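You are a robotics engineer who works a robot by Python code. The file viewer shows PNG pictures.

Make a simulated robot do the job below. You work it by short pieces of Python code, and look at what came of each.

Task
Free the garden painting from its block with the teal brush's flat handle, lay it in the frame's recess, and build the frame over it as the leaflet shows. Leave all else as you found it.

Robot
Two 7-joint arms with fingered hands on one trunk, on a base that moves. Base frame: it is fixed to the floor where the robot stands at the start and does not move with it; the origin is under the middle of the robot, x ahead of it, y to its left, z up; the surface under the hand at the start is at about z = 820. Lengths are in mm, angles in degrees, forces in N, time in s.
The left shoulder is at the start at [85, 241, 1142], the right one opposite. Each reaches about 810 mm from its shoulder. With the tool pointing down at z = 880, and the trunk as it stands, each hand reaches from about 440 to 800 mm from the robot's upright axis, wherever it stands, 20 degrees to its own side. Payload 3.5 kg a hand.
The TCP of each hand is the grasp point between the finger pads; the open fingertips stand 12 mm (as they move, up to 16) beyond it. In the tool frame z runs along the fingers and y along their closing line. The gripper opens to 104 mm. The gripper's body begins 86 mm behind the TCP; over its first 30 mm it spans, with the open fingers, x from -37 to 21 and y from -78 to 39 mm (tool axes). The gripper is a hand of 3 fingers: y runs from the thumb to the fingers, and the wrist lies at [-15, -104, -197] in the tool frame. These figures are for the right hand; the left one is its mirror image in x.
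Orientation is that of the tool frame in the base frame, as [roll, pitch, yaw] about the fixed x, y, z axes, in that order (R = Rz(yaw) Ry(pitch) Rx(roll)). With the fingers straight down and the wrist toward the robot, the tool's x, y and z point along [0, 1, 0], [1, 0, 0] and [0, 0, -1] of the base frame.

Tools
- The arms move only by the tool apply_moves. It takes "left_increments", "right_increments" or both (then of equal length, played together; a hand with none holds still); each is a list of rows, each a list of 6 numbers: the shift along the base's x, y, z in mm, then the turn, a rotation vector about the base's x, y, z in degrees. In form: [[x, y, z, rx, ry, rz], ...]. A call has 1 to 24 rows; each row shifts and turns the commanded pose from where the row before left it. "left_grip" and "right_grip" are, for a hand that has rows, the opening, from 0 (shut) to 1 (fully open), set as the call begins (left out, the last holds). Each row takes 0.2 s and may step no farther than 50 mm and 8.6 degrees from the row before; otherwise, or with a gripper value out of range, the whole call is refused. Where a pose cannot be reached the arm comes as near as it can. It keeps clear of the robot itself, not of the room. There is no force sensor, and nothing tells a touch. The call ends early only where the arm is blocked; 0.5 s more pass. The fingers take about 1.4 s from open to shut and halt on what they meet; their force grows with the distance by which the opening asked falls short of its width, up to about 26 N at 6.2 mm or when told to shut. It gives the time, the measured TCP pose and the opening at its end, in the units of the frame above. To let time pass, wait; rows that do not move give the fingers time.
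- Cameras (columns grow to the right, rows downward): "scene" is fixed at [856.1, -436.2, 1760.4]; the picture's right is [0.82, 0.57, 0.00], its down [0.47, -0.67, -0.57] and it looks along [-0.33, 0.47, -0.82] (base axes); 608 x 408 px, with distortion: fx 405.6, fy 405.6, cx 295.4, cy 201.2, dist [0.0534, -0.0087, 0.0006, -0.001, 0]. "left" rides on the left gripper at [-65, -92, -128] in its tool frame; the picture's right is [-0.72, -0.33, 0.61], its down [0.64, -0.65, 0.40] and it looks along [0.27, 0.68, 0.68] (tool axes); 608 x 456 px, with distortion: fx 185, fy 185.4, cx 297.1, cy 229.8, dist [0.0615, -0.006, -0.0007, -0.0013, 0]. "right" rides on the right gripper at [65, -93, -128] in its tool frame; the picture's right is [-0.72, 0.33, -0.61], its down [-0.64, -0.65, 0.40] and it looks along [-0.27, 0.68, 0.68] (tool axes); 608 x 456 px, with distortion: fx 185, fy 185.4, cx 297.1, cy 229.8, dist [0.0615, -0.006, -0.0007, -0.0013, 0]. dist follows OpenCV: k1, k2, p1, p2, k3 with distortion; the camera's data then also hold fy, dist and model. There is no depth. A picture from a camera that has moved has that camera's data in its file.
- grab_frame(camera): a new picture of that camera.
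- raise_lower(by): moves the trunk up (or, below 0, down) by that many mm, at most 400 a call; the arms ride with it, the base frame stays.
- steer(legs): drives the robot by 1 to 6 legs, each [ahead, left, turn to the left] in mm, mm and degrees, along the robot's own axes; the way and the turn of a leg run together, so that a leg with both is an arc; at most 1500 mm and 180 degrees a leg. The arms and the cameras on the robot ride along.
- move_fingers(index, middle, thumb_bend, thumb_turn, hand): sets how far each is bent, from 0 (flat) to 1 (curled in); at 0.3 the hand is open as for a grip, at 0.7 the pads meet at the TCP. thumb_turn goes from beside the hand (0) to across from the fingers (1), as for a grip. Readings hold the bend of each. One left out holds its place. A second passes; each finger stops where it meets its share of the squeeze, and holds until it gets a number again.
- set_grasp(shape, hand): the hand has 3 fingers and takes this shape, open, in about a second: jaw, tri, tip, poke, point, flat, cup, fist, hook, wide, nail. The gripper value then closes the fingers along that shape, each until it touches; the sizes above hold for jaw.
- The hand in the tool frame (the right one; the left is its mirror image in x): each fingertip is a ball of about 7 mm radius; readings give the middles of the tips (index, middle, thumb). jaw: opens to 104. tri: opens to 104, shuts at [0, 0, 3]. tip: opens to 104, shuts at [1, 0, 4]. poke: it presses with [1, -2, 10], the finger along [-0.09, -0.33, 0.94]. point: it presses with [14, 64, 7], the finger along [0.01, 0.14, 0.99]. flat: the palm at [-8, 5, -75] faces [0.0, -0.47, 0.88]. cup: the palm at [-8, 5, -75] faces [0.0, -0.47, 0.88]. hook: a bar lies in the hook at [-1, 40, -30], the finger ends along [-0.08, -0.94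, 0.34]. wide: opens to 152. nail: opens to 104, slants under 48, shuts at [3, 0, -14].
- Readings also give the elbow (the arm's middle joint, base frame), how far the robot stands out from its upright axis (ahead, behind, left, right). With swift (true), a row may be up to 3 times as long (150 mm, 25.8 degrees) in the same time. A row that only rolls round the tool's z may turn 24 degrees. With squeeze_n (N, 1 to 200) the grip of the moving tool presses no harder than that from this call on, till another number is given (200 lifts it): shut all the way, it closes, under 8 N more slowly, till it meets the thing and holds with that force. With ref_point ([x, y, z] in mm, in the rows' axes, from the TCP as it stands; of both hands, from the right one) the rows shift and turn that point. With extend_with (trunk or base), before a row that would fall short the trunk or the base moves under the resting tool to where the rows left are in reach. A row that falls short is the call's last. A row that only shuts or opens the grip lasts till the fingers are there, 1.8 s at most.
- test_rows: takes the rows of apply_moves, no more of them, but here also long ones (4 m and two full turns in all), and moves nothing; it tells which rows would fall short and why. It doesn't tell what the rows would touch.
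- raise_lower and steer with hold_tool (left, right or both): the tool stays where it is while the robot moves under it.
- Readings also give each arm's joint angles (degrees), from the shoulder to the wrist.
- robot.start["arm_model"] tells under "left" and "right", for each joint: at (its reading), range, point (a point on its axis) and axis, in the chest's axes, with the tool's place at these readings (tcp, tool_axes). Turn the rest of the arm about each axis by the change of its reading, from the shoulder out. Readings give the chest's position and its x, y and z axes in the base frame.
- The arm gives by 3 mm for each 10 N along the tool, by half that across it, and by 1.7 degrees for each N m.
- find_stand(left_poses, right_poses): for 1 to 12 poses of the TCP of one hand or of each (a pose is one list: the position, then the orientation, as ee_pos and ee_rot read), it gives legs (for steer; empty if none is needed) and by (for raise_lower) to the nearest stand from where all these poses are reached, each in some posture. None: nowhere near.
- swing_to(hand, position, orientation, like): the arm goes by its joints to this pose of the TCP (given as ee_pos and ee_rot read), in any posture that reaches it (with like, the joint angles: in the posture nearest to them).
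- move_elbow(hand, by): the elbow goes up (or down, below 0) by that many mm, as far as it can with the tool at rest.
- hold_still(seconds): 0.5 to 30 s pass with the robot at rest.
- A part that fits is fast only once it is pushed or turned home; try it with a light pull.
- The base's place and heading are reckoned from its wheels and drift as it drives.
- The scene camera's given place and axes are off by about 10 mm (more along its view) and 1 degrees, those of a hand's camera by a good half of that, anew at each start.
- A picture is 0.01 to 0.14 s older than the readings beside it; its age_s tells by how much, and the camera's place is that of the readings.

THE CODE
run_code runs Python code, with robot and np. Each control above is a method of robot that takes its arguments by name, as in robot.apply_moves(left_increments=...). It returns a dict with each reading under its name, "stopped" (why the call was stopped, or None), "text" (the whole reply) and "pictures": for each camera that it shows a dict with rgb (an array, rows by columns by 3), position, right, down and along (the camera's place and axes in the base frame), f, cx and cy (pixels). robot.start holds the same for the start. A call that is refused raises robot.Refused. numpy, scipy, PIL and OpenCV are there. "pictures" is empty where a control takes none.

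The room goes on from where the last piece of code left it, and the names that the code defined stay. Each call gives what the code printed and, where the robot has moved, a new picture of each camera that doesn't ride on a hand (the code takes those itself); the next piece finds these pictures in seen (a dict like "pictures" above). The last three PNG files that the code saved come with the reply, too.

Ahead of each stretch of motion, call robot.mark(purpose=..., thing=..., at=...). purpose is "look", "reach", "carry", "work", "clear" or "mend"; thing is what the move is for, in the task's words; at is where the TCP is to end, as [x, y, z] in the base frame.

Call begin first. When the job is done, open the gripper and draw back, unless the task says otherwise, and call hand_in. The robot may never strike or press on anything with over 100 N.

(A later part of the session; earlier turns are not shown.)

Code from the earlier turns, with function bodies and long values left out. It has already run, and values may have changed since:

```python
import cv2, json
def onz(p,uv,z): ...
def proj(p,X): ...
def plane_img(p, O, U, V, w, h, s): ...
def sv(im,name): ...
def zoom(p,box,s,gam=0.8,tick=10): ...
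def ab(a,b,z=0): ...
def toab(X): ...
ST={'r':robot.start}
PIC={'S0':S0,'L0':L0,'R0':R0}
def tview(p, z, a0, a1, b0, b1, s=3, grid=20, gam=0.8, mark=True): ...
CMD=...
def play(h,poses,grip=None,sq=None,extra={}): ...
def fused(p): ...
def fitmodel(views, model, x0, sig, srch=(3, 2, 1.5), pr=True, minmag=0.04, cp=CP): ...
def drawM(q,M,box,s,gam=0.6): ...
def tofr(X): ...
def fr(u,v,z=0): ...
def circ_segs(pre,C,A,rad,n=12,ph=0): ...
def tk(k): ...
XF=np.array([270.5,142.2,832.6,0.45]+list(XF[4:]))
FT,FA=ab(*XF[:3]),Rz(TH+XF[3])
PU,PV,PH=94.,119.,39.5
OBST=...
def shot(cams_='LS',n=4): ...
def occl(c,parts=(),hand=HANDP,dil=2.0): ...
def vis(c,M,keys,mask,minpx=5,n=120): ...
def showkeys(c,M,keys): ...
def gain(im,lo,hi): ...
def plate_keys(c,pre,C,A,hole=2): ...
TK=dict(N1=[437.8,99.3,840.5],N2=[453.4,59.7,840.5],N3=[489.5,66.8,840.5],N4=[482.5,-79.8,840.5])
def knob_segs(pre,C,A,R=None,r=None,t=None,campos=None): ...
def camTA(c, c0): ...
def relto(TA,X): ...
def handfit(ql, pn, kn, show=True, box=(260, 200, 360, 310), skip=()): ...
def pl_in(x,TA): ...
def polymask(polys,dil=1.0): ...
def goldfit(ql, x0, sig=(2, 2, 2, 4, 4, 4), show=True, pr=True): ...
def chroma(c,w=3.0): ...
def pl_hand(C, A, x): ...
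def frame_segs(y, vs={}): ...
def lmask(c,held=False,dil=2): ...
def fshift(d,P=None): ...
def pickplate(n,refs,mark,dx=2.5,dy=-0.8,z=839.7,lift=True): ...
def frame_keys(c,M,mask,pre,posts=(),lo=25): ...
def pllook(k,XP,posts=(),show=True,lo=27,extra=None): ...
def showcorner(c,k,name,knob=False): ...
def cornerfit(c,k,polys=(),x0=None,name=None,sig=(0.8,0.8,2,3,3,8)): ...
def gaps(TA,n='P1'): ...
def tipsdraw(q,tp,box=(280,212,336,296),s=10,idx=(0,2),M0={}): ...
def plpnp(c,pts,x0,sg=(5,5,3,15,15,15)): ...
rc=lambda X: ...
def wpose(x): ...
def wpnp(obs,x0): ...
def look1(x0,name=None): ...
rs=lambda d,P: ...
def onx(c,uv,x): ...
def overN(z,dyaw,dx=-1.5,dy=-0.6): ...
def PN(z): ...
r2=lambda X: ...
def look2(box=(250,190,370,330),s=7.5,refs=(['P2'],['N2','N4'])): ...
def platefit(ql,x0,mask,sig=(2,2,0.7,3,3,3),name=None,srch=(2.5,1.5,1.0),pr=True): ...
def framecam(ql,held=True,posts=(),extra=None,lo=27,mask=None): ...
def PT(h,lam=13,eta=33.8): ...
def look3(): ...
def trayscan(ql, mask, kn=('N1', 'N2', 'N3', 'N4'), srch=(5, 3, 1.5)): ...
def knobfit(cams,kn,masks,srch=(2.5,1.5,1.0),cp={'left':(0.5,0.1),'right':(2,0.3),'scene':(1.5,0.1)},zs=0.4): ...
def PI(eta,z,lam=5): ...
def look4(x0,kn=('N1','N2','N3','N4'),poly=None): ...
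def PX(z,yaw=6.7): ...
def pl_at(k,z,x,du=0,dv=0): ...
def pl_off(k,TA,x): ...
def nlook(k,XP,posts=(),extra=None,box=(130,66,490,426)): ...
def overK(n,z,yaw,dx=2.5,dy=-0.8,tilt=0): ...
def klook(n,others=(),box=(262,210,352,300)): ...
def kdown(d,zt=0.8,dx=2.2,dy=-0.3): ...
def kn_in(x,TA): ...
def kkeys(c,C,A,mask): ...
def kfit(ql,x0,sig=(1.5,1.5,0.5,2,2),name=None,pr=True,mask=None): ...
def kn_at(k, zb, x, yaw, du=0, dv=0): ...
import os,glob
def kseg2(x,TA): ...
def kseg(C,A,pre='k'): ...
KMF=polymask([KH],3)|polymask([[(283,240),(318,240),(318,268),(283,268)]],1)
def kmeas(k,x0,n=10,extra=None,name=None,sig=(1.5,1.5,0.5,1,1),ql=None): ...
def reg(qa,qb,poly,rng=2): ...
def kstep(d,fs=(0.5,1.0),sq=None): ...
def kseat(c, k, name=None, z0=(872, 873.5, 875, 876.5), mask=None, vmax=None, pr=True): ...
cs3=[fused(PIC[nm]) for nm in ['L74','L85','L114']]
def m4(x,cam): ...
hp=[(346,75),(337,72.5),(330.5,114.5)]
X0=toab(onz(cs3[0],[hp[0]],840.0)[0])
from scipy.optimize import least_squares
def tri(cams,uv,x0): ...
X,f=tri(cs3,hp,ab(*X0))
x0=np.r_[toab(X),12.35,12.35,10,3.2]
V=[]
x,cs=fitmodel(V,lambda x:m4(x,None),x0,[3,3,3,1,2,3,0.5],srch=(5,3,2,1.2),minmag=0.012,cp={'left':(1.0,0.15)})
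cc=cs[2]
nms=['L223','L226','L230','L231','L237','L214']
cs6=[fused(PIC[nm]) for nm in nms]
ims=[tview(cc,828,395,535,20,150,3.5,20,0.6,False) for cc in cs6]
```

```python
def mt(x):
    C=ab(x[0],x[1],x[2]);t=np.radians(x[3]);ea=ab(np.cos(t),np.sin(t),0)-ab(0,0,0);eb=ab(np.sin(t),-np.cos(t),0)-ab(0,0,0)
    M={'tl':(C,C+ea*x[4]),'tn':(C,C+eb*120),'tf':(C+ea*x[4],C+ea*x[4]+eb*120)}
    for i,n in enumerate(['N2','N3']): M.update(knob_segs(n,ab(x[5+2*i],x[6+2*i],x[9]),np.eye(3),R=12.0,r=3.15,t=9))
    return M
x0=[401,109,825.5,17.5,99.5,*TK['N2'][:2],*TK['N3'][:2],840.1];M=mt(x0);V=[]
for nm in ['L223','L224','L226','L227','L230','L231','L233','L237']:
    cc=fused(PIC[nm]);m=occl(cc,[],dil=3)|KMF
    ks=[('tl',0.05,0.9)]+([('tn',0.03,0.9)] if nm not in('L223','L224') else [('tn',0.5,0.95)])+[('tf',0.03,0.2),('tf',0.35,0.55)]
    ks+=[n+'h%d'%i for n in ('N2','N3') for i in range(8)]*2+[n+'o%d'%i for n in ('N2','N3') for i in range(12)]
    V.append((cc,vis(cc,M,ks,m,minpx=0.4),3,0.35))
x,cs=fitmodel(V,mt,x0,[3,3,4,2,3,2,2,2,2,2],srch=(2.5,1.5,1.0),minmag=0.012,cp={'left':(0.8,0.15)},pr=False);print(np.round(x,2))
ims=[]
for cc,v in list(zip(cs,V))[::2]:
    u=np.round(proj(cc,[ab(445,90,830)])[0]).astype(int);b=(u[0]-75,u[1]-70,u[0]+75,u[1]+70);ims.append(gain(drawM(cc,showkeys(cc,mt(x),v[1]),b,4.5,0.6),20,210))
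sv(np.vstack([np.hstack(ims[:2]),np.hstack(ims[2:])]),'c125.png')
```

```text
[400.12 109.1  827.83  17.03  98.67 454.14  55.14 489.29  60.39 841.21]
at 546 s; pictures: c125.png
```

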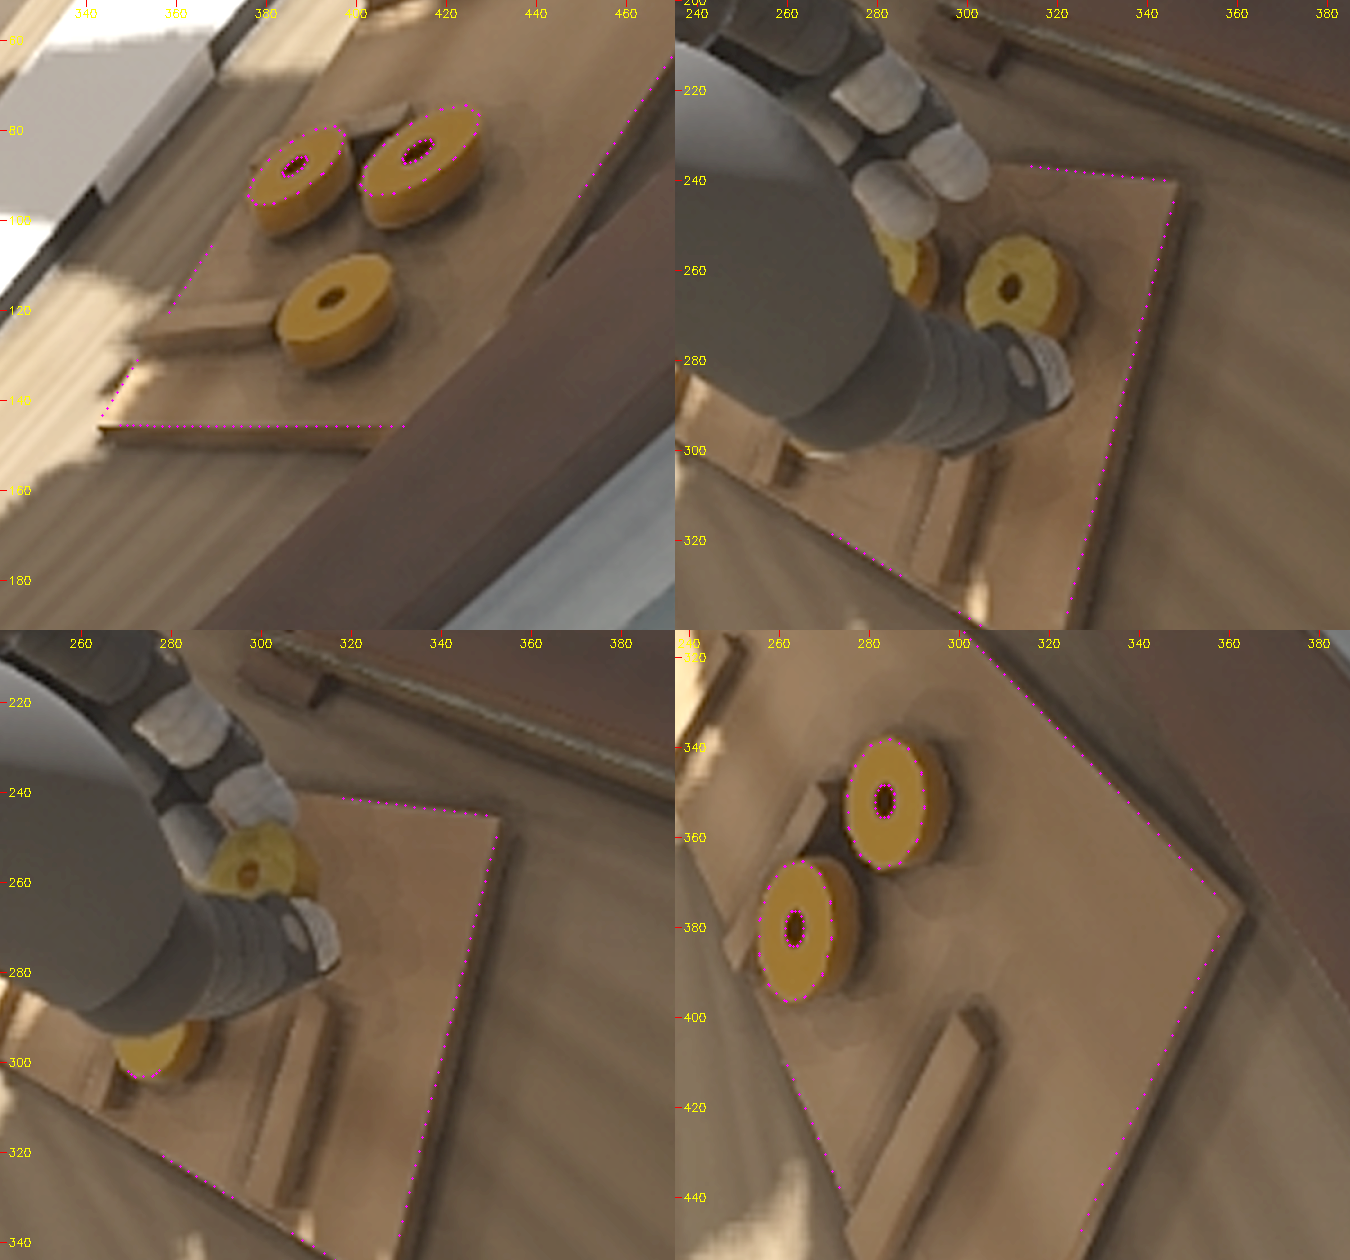

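```python
fs=sorted(glob.glob('*.png'),key=os.path.getmtime);print(len(fs));print(fs[:140])
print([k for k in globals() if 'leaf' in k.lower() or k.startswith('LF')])
```

```text
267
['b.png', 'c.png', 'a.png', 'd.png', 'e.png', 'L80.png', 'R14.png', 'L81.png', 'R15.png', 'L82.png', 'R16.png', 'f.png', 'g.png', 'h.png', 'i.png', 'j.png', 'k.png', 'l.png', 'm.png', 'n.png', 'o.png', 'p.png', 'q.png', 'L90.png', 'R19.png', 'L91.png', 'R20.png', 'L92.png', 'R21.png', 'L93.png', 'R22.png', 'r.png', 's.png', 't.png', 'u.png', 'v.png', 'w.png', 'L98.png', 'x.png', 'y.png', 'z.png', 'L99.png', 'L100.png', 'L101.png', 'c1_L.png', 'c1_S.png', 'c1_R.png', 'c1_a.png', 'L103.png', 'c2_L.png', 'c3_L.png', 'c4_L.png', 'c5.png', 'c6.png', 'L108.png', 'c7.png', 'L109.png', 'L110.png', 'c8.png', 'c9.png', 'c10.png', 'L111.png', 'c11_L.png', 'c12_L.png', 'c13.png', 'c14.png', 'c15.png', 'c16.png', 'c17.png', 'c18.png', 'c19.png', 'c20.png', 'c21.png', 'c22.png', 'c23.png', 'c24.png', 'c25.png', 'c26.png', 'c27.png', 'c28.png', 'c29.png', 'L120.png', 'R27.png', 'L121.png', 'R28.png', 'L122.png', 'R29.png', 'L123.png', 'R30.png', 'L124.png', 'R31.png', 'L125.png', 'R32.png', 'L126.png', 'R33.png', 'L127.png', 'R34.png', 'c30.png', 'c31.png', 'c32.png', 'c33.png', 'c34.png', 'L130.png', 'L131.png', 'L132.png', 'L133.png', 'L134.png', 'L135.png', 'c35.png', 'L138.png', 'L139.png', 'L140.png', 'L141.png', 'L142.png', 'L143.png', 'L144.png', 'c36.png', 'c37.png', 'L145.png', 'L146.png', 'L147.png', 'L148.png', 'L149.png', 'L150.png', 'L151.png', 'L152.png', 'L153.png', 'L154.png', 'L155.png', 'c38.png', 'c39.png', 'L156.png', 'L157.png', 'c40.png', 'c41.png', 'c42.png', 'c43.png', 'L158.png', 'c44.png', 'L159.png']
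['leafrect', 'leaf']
at 546 s; pictures: none, as the robot has not moved
```

```python
Cl,Al,Hl=OBST['leaflet'];Ls=[]
for nm,p in PIC.items():
    if p.get('cam') in('left','right'):
        d=Cl-np.array(p['position']);D=np.linalg.norm(d)
        if d@Al[:,0]>0.6*D and d@np.array(p['along'])>0.6*D: Ls.append((int(D),nm))
Ls.sort();print(Ls[:10])
def leafv(p,s=3.2):
    O=Cl-Al[:,0]*3.5+Al[:,1]*Hl[1]+Al[:,2]*Hl[2];return plane_img(p,O,-Al[:,1],-Al[:,2],2*Hl[1],2*Hl[2],s)
for i,(D,nm) in enumerate(Ls[:2]): sv(leafv(fused(PIC[nm])),'c12%d.png'%(6+i))
```

```text
[]
at 546 s; pictures: none, as the robot has not moved
```

```python
Ls=[]
for nm,p in PIC.items():
    d=Cl-np.array(p['position']);D=np.linalg.norm(d)
    if abs(d@Al[:,0])>0.3*D and d@np.array(p['along'])>0.4*D: Ls.append((int(D),nm,round(d@Al[:,0]/D,2)))
Ls.sort();print([l for l in Ls if l[2]>0][:20]);print([l for l in Ls if l[2]<0][:30])
```

```text
[(363, 'L187', np.float64(0.41)), (364, 'L185', np.float64(0.42)), (365, 'L186', np.float64(0.41)), (366, 'L184', np.float64(0.42)), (366, 'L188', np.float64(0.41)), (368, 'L182', np.float64(0.42)), (368, 'L183', np.float64(0.42)), (374, 'L189', np.float64(0.4)), (418, 'R0', np.float64(0.37)), (419, 'R1', np.float64(0.37)), (419, 'R12', np.float64(0.37)), (419, 'R25', np.float64(0.37)), (419, 'R26', np.float64(0.37)), (460, 'R19', np.float64(0.39)), (460, 'R20', np.float64(0.39)), (460, 'R21', np.float64(0.39)), (460, 'R22', np.float64(0.39)), (460, 'R23', np.float64(0.38)), (501, 'R3', np.float64(0.4)), (502, 'R10', np.float64(0.4))]
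[(332, 'L77', np.float64(-0.79)), (341, 'L75', np.float64(-0.86)), (342, 'L76', np.float64(-0.86)), (374, 'L88', np.float64(-0.77)), (378, 'L74', np.float64(-0.82)), (382, 'L86', np.float64(-0.85)), (382, 'L87', np.float64(-0.85)), (385, 'L85', np.float64(-0.79)), (410, 'L117', np.float64(-0.84)), (412, 'L115', np.float64(-0.85)), (412, 'L116', np.float64(-0.85)), (423, 'L114', np.float64(-0.74)), (456, 'L227', np.float64(-0.3)), (456, 'L228', np.float64(-0.3)), (459, 'L118', np.float64(-0.49)), (476, 'L109', np.float64(-0.31)), (478, 'L112', np.float64(-0.35)), (478, 'L113', np.float64(-0.35)), (479, 'L110', np.float64(-0.32)), (479, 'L111', np.float64(-0.33)), (482, 'L131', np.float64(-0.31)), (482, 'L134', np.float64(-0.36)), (482, 'L135', np.float64(-0.36)), (484, 'L133', np.float64(-0.33)), (485, 'L132', np.float64(-0.32)), (639, 'L21', np.float64(-0.36)), (657, 'L3', np.float64(-0.4))]
at 546 s; pictures: none, as the robot has not moved
```

```python
def leafv(p,s=3.2):
    O=Cl+Al[:,0]*3.5-Al[:,1]*Hl[1]+Al[:,2]*Hl[2];return plane_img(p,O,Al[:,1],-Al[:,2],2*Hl[1],2*Hl[2],s)
for i,nm in enumerate(['L77','L75']): sv(leafv(fused(PIC[nm])),'c12%d.png'%(6+i))
```

```text
at 546 s; pictures: c126.png, c127.png
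```

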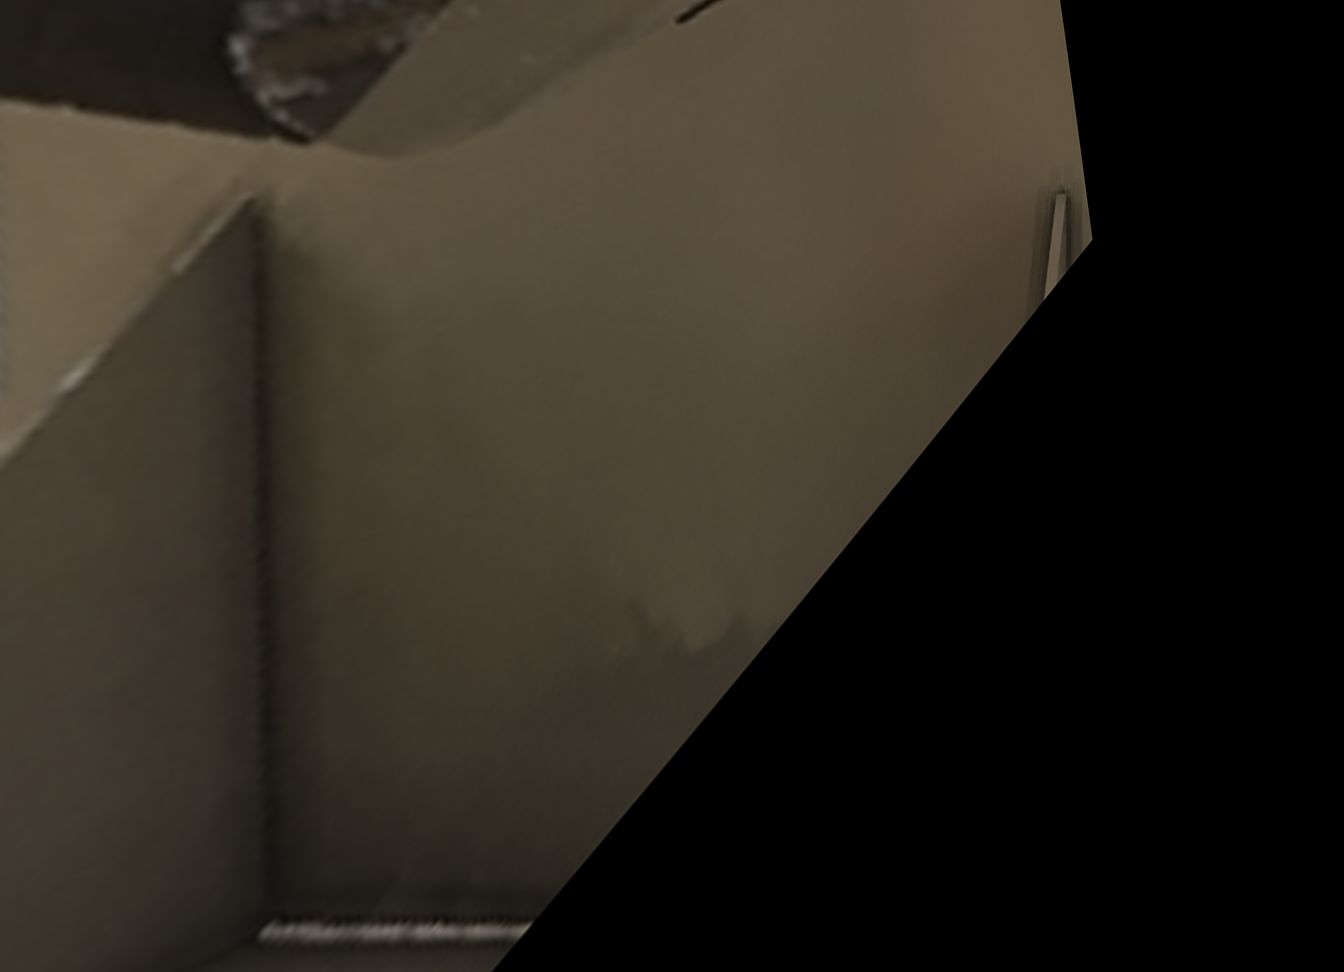

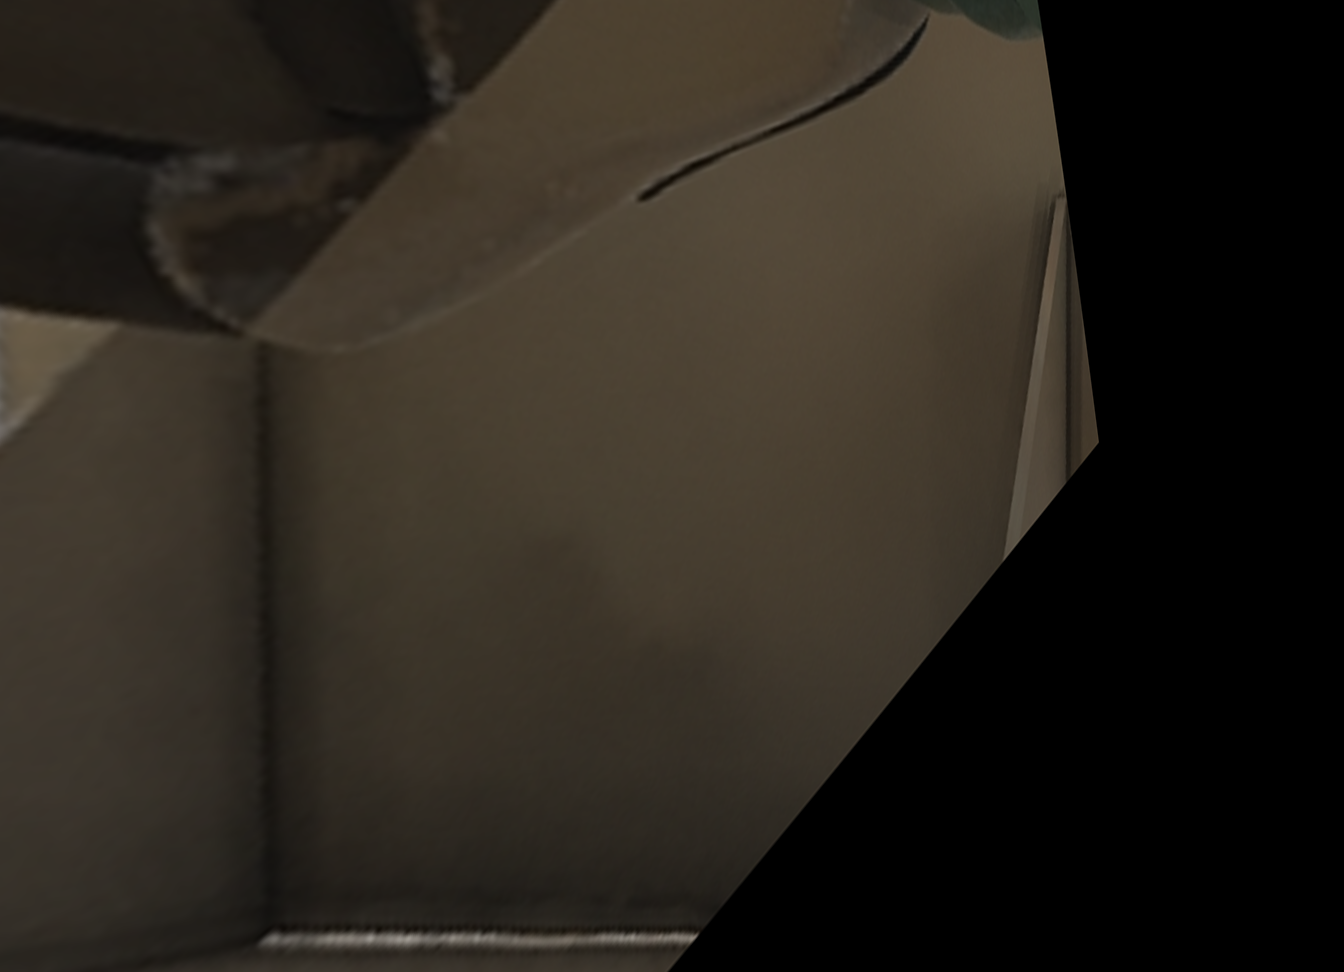

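```python
def leafv(p,s=3.2):
    O=Cl-Al[:,0]*3.5+Al[:,1]*Hl[1]+Al[:,2]*Hl[2];return plane_img(p,O,-Al[:,1],-Al[:,2],2*Hl[1],2*Hl[2],s)
X9=Cl-Al[:,1]*130-Al[:,2]*100;Ls=[]
for nm,p in PIC.items():
    if p.get('cam') not in('left','right'): continue
    d=X9-np.array(p['position']);D=np.linalg.norm(d)
    if d@Al[:,0]>0.05*D and d@np.array(p['along'])>0.2*D:
        u=proj(p,[X9,X9+Al[:,1],X9+Al[:,2]])
        if 0<u[0,0]<608 and 0<u[0,1]<456: Ls.append((round(float(np.linalg.svd((u[1:]-u[0]))[1][1]),2),nm,np.round(u[0]).astype(int).tolist()))
Ls.sort(reverse=True);print(Ls[:30])
sv(leafv(fused(PIC[Ls[0][1]])),'c126.png');sv(leafv(fused(PIC['R1'])),'c127.png')
```

```text
[(0.22, 'R26', [303, 442]), (0.22, 'R25', [303, 442]), (0.22, 'R12', [303, 442]), (0.22, 'R1', [304, 443]), (0.22, 'R0', [304, 443]), (0.21, 'R23', [289, 433]), (0.21, 'R22', [289, 433]), (0.21, 'R21', [289, 433]), (0.21, 'R20', [289, 433]), (0.21, 'R19', [289, 433]), (0.21, 'R14', [277, 428]), (0.21, 'R13', [277, 428]), (0.2, 'R9', [275, 427]), (0.2, 'R8', [275, 427]), (0.2, 'R7', [275, 427]), (0.2, 'R6', [275, 427]), (0.2, 'R5', [276, 426]), (0.2, 'R4', [275, 426]), (0.2, 'R39', [276, 427]), (0.2, 'R38', [276, 427]), (0.2, 'R37', [276, 426]), (0.2, 'R36', [276, 426]), (0.2, 'R35', [276, 426]), (0.2, 'R34', [276, 426]), (0.2, 'R33', [276, 426]), (0.2, 'R32', [276, 426]), (0.2, 'R31', [276, 426]), (0.2, 'R30', [276, 426]), (0.2, 'R3', [275, 426]), (0.2, 'R29', [276, 426])]
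at 546 s; pictures: c126.png, c127.png
```

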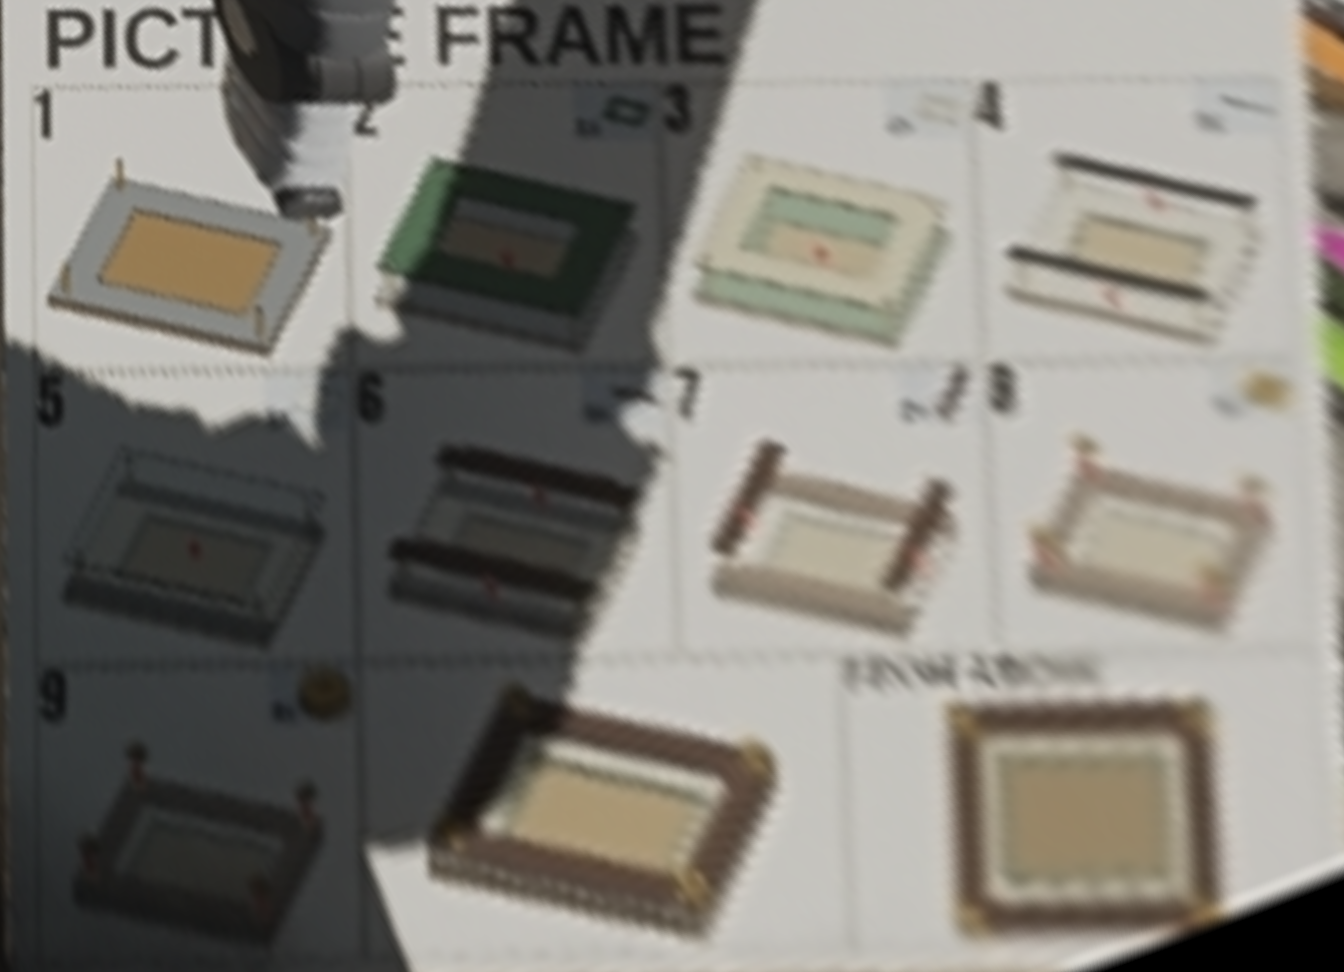

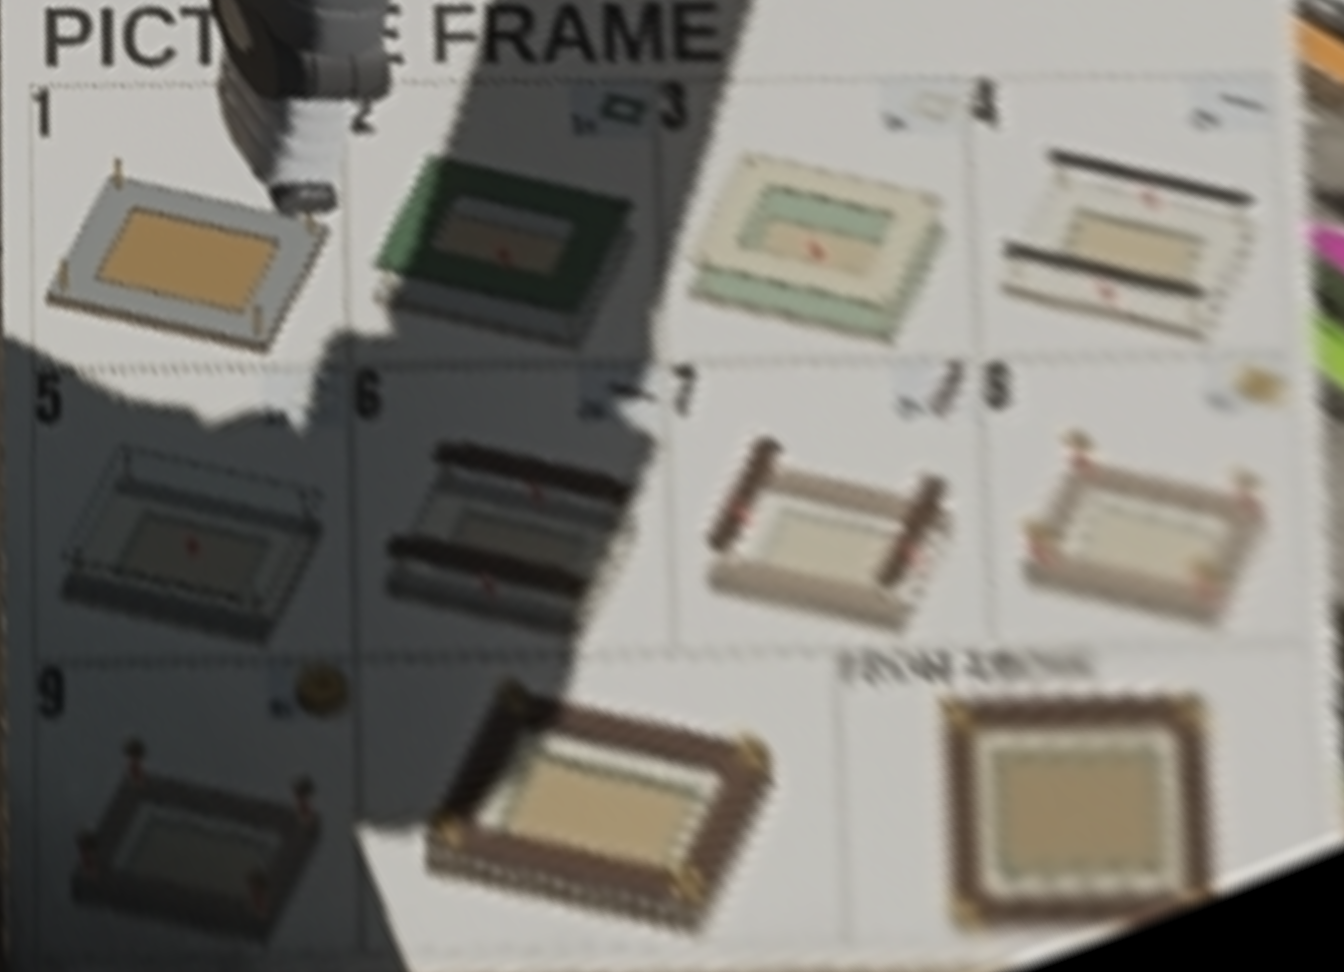

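```python
def cell(p,s=8):
    O=Cl-Al[:,0]*3.5+Al[:,1]*(Hl[1]-5)+Al[:,2]*(Hl[2]-200);return plane_img(p,O,-Al[:,1],-Al[:,2],115,100,s).astype(np.float32)
nms=[n for n in PIC if n[0]=='R'];X9=Cl+Al[:,1]*150-Al[:,2]*100;Ls=[]
for nm,p in PIC.items():
    if p.get('cam') not in('left','right'): continue
    d=X9-np.array(p['position']);D=np.linalg.norm(d)
    if d@Al[:,0]>0.05*D and d@np.array(p['along'])>0.2*D:
        u=proj(p,[X9,X9+Al[:,1],X9+Al[:,2]])
        if 20<u[0,0]<590 and 20<u[0,1]<440: Ls.append((round(float(np.linalg.svd((u[1:]-u[0]))[1][1]),2),nm,np.round(u[0]).astype(int).tolist()))
Ls.sort(reverse=True);print(Ls[:40])
ims=[]
for v,nm,u in Ls[:6]:
    im=cell(fused(PIC[nm]),4.2);lo,hi=np.percentile(im,[1,90]);im=gain(im,lo,hi*1.15);im=np.ascontiguousarray(im);cv2.putText(im,nm,(60,20),0,0.6,(255,0,0),1);ims.append(im)
sv(np.vstack([np.hstack(ims[:3]),np.hstack(ims[3:])]),'c128.png')
```

```text
[(0.47, 'L187', [267, 226]), (0.46, 'L188', [269, 226]), (0.46, 'L186', [269, 227]), (0.46, 'L185', [273, 229]), (0.45, 'L184', [273, 229]), (0.44, 'L183', [276, 230]), (0.44, 'L182', [276, 230]), (0.4, 'L189', [275, 241]), (0.36, 'R26', [159, 414]), (0.36, 'R25', [159, 414]), (0.36, 'R12', [159, 414]), (0.36, 'R1', [159, 416]), (0.36, 'R0', [159, 416]), (0.33, 'R23', [155, 407]), (0.33, 'R22', [155, 407]), (0.33, 'R21', [155, 407]), (0.33, 'R20', [155, 407]), (0.33, 'R19', [155, 407]), (0.31, 'R14', [152, 403]), (0.31, 'R13', [152, 403]), (0.3, 'R9', [151, 401]), (0.3, 'R8', [151, 401]), (0.3, 'R7', [151, 401]), (0.3, 'R6', [151, 401]), (0.3, 'R5', [151, 401]), (0.3, 'R4', [151, 401]), (0.3, 'R39', [152, 402]), (0.3, 'R38', [152, 402]), (0.3, 'R37', [151, 401]), (0.3, 'R36', [151, 401]), (0.3, 'R35', [151, 401]), (0.3, 'R34', [151, 401]), (0.3, 'R33', [151, 401]),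 (0.3, 'R32', [151, 401]), (0.3, 'R31', [151, 401]), (0.3, 'R30', [151, 401]), (0.3, 'R3', [151, 401]), (0.3, 'R29', [151, 401]), (0.3, 'R28', [151, 401]), (0.3, 'R27', [151, 401])]
at 546 s; pictures: c128.png
```

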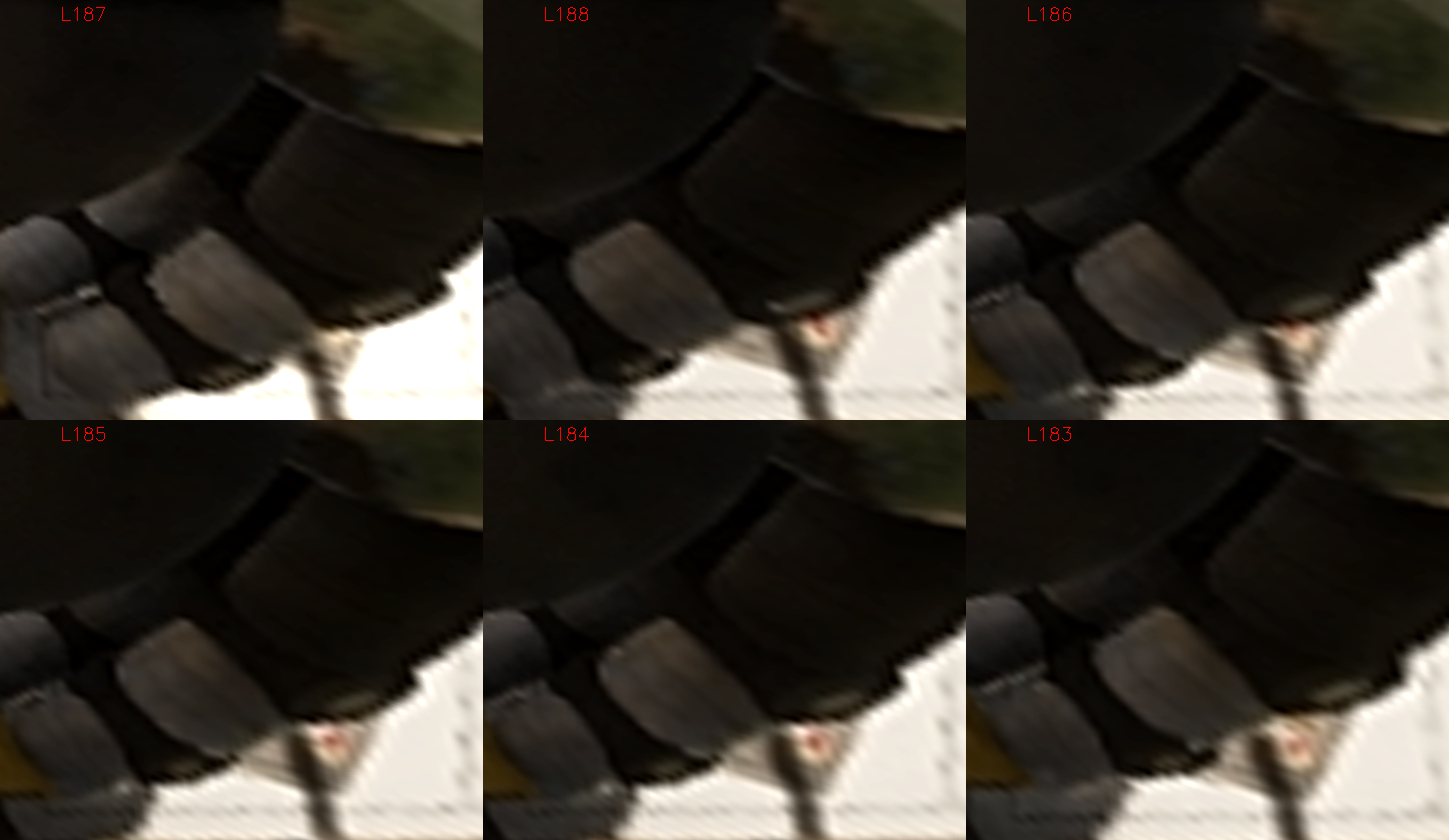

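```python
qr,=shot('R',16)
def stack(nms,s=6):
    ref=None;acc=[]
    for nm in nms:
        im=cell(fused(PIC[nm]),s);g=np.log(im.mean(2)+5).astype(np.float32)
        if ref is None: ref=g;acc.append(im);continue
        W=np.eye(2,3,dtype=np.float32)
        try:
            cc,W=cv2.findTransformECC(ref,g,W,cv2.MOTION_AFFINE,(3,100,1e-5),None,9)
            if cc>0.9: acc.append(cv2.warpAffine(im,W,(im.shape[1],im.shape[0]),flags=cv2.INTER_CUBIC|cv2.WARP_INVERSE_MAP,borderMode=cv2.BORDER_REPLICATE))
        except Exception as ex: pass
    print(len(acc));return np.mean(acc,0)
def enh(im):
    im=im+1.2*(im-cv2.GaussianBlur(im,(0,0),7));lo,hi=np.percentile(im[60:,20:-40],[0.5,90]);return gain(im,lo*0.8,hi*1.15)
a=stack(['R26','R25','R12','R1','R0','R23','R22','R21','R20','R19','R14','R13'])
late=[n for n in PIC if n[0]=='R' and int(n[1:])>=45];print([(n,int(PIC[n]['position'][2])) for n in late])
b=stack([qr['name']]+late)
sv(np.hstack([enh(a),enh(b)]),'c128.png')
```

```text
['R68']
5
Traceback (most recent call last):
  File "code460", line 16, in <module>
    late=[n for n in PIC if n[0]=='R' and int(n[1:])>=45];print([(n,int(PIC[n]['position'][2])) for n in late])
                                          ~~~^^^^^^^
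ValueError: invalid literal for int() with base 10: 'x2'
at 546 s; pictures: none, as the robot has not moved
```

```python
late=[n for n in PIC if n[0]=='R' and n[1:].isdigit() and int(n[1:])>=45];print([(n,int(PIC[n]['position'][2])) for n in late])
b=stack([qr['name']]+late[:-1])
sv(np.hstack([enh(a),enh(b)]),'c128.png')
```

```text
[('R45', 1487), ('R46', 1487), ('R47', 1487), ('R48', 1487), ('R49', 1488), ('R50', 1488), ('R51', 1487), ('R52', 1487), ('R53', 1487), ('R54', 1486), ('R55', 1487), ('R56', 1487), ('R57', 1487), ('R58', 1487), ('R59', 1487), ('R60', 1487), ('R61', 1487), ('R62', 1487), ('R63', 1487), ('R64', 1487), ('R65', 1487), ('R66', 1462), ('R67', 1536), ('R68', 1537)]
2
at 546 s; pictures: c128.png
```

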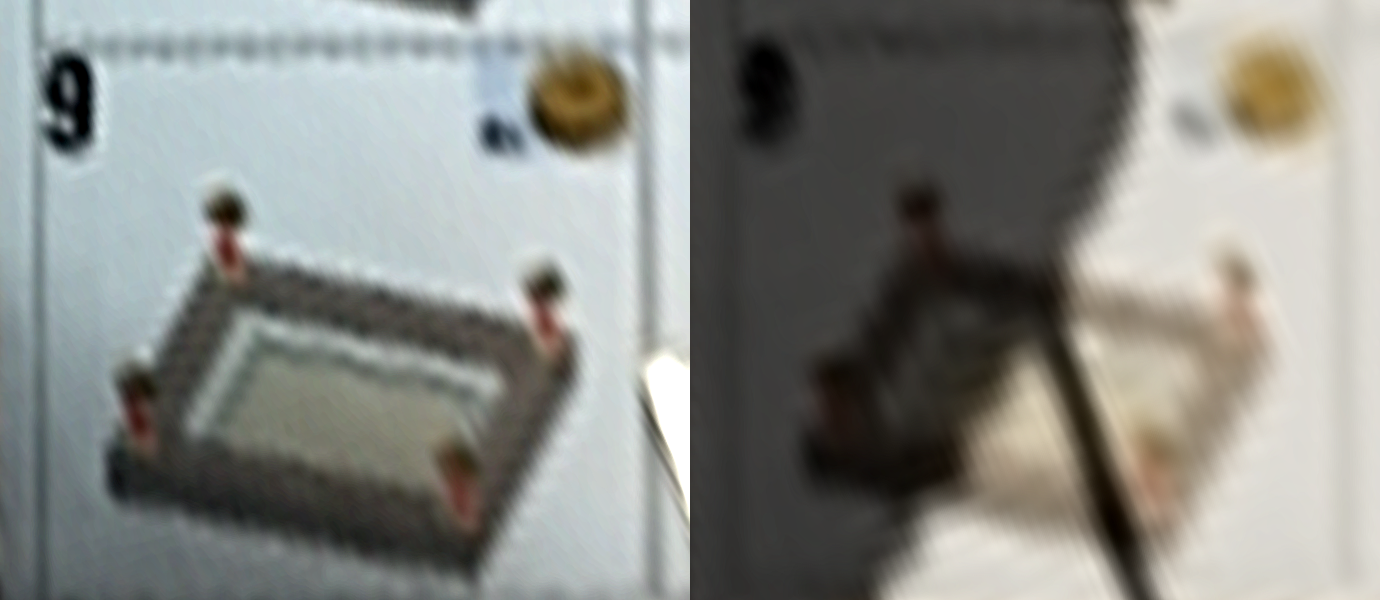

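```python
P=CMD['left'];print(np.round(tofr(P[0])+[0,0,XF[2]],1))
robot.mark(purpose='work',thing='first round knob',at=fshift([0,0,26])[0].tolist())
play('left',[fshift([0,0,3],P),fshift([0,0,5],P),fshift([0,0,6],P),fshift([0.5,0,14],P),fshift([1.2,0,23],P),fshift([1.5,0,27],P)],grip=0.33,sq=14)
ql,=shot('L',12);c=framecam(ql,held=False)
x=kseat(c,'FR','c129.png',mask=occl(ql,[],dil=1.0));print(ST['r']['left_fingertips'])
```

```text
[  90.4 -116.6  868.9]
t 547.2 stopped None base [-1.9, -2.5, 0.1] chest [9.8, 0.0, 1394.5]
  left [356.5, 76.8, 896.3] [179.4, -0.5, -1.4] w 35.8 q [41.4, 33.4, -77.0, 86.9, 79.5, -44.6, -53.2] elb [207.0, 383.5, 1191.8]
  ab [363.7  26.4 896.3] err [0.4 0.1 0.4] [-0.03  0.12  0.15]
['L238']
hand [  92.3 -116.9  896. ] - cmd [ 0.4 -0.2  0.1] - reading [-0.6 -0.8  0.4]
seat fits [[0.3, 0.0, 875.7], [0.2, 0.0, 876.0], [0.2, 0.0, 876.1], [0.1, 0.0, 876.5]] in hand [ 2.1  1.5 20. ]
[[-5.7, 24.2, 4.1], [11.2, 24.5, 3.8], [-0.1, -25.0, 2.2]]
at 547 s; pictures: scene, c129.png
```

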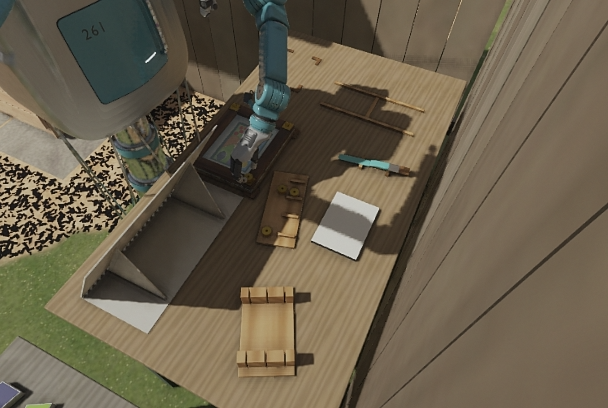

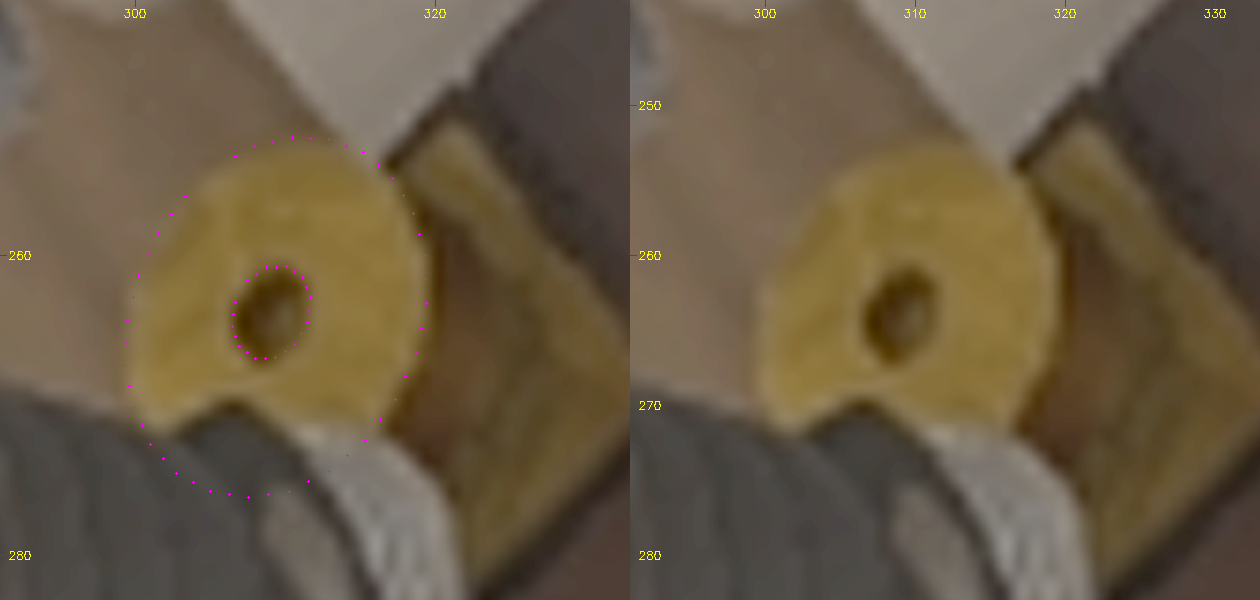

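```python
P=CMD['left'];robot.mark(purpose='work',thing='first round knob',at=fshift([0,0,-9])[0].tolist())
play('left',[fshift([0,0,z],P) for z in (0,0,-1,-3.5,-6.5,-9.5,-12.5,-15)],grip=0,sq=14)
ql,=shot('L',12);c=framecam(ql,mask=KMF);print(ST['r']['left_fingertips'])
M=kseg(fr(PU,-PV,875.9-XF[2]),FA);b=(280,230,335,285)
sv(np.hstack([gain(drawM(c,M,b,11,0.6),20,200),gain(zoom(c,b,11,0.6),20,200)]),'c130.png')
```

```text
t 550.8 stopped None base [-1.9, -2.5, 0.1] chest [8.4, 0.0, 1394.8]
  left [356.0, 74.9, 887.8] [179.3, -0.5, -1.3] w 0.0 q [40.8, 32.4, -76.9, 84.8, 80.1, -44.1, -54.8] elb [206.7, 382.3, 1191.0]
  ab [363.   24.6 887.8] err [-0.4 -1.7  6.9] [-0.13  0.14  0.25]
['L239']
hand [  92.8 -118.2  888.5] - cmd [ 0.9 -1.5  7.6] - reading [ 0.1 -0.8  0.5]
[[-5.8, 3.0, 4.2], [9.9, 1.3, 3.3], [0.3, -4.8, 2.6]]
at 551 s; pictures: scene, c130.png
```

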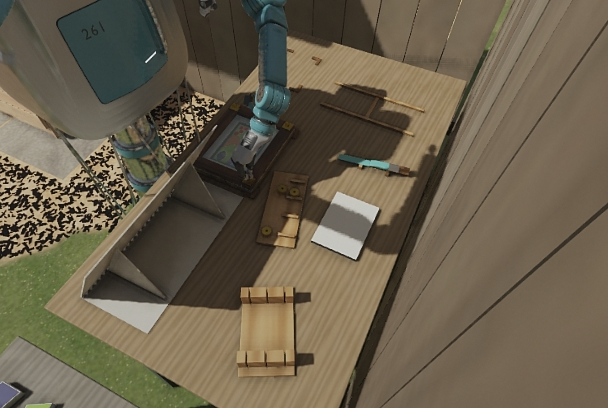

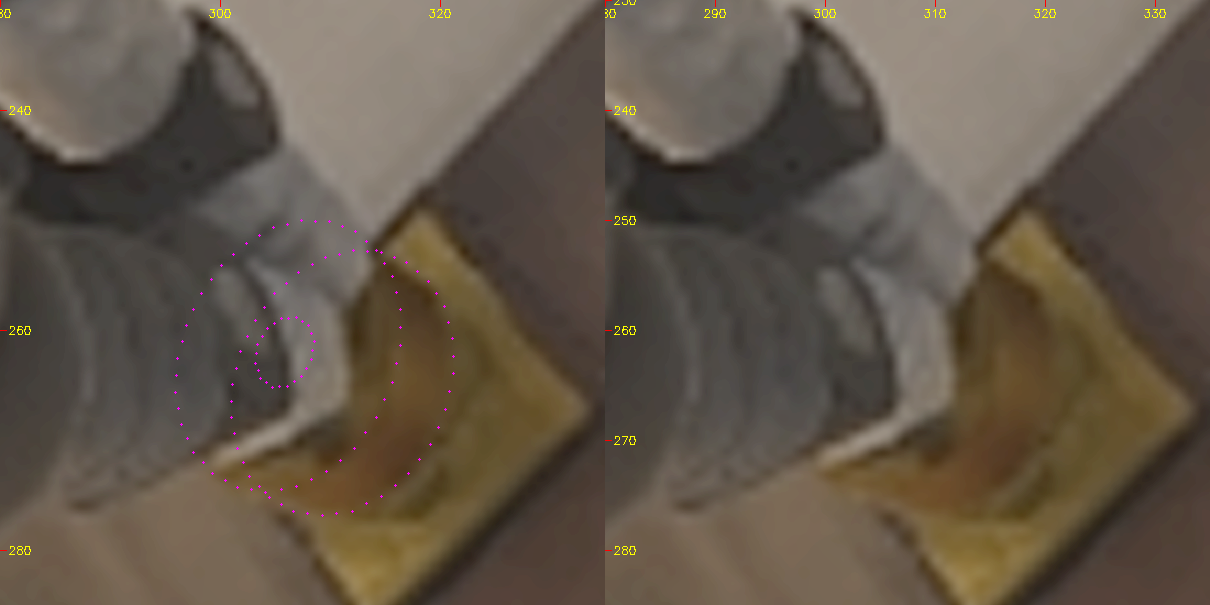

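```python
ims=[];ims2=[]
for nm in ['L74','L85','L114']:
    cc=fused(PIC[nm]);u=np.round(proj(cc,[ab(483.1,-81.6,832)])[0]).astype(int);w=45 if nm!='L114' else 27;b=(u[0]-w,u[1]-w,u[0]+w,u[1]+w)
    z=zoom(cc,b,486/(2*w),1.0,0).astype(float);ims2.append(gain(zoom(cc,b,486/(2*w),0.5,10),50,150))
    ra=np.log((z[...,0]+3)/(z[...,2]+3));ims.append(cv2.applyColorMap(gain(ra,0.1,1.3),cv2.COLORMAP_JET)[...,::-1])
h=min(i.shape[0] for i in ims)
sv(np.vstack([np.hstack([i[:h,:h] for i in ims]),np.hstack([i[:h,:h] for i in ims2])]),'c131.png')
```

```text
at 551 s; pictures: c131.png
```

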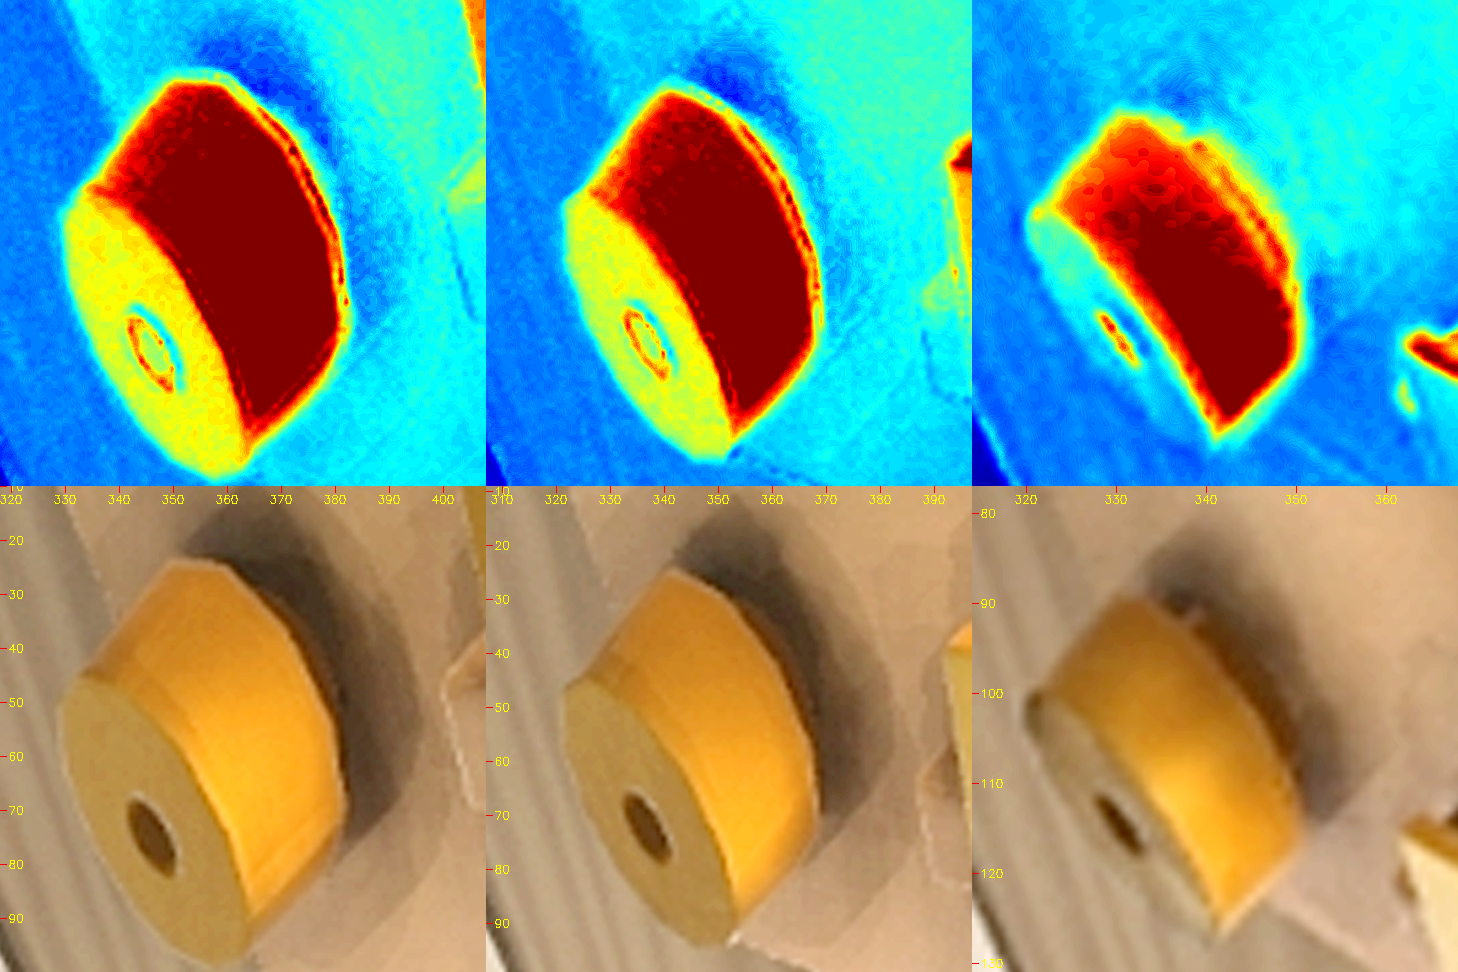

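```python
P=CMD['left']
play('left',[fshift([0,0.3*i,z],P) for i,z in enumerate((-2,-4,-5.5))])
ql,=shot('L',12);c=framecam(ql,mask=KMF);print(ST['r']['left_fingertips'])
M=kseg(fr(PU,-PV,875.9-XF[2]),FA);b=(280,230,335,285)
sv(np.hstack([gain(drawM(c,M,b,11,0.6),20,200),gain(zoom(c,b,11,0.6),20,200)]),'c132.png')
```

```text
t 551.6 stopped None base [-2.0, -2.5, 0.1] chest [7.1, 0.5, 1395.8]
  left [353.6, 75.5, 887.6] [179.1, -0.4, -1.4] w 0.0 q [40.7, 32.3, -76.7, 84.3, 80.8, -44.1, -55.6] elb [203.4, 377.9, 1189.5]
  ab [360.7  25.6 887.6] err [-2.6 -1.3 12.2] [-0.31  0.27  0.14]
['L240']
hand [  91.6 -118.1  888.5] - cmd [-0.3 -2.1 13.1] - reading [ 1.2 -1.  -0. ]
[[-5.2, 1.6, 3.4], [9.9, 1.3, 3.3], [0.8, -4.4, 2.4]]
at 552 s; pictures: scene, c132.png
```

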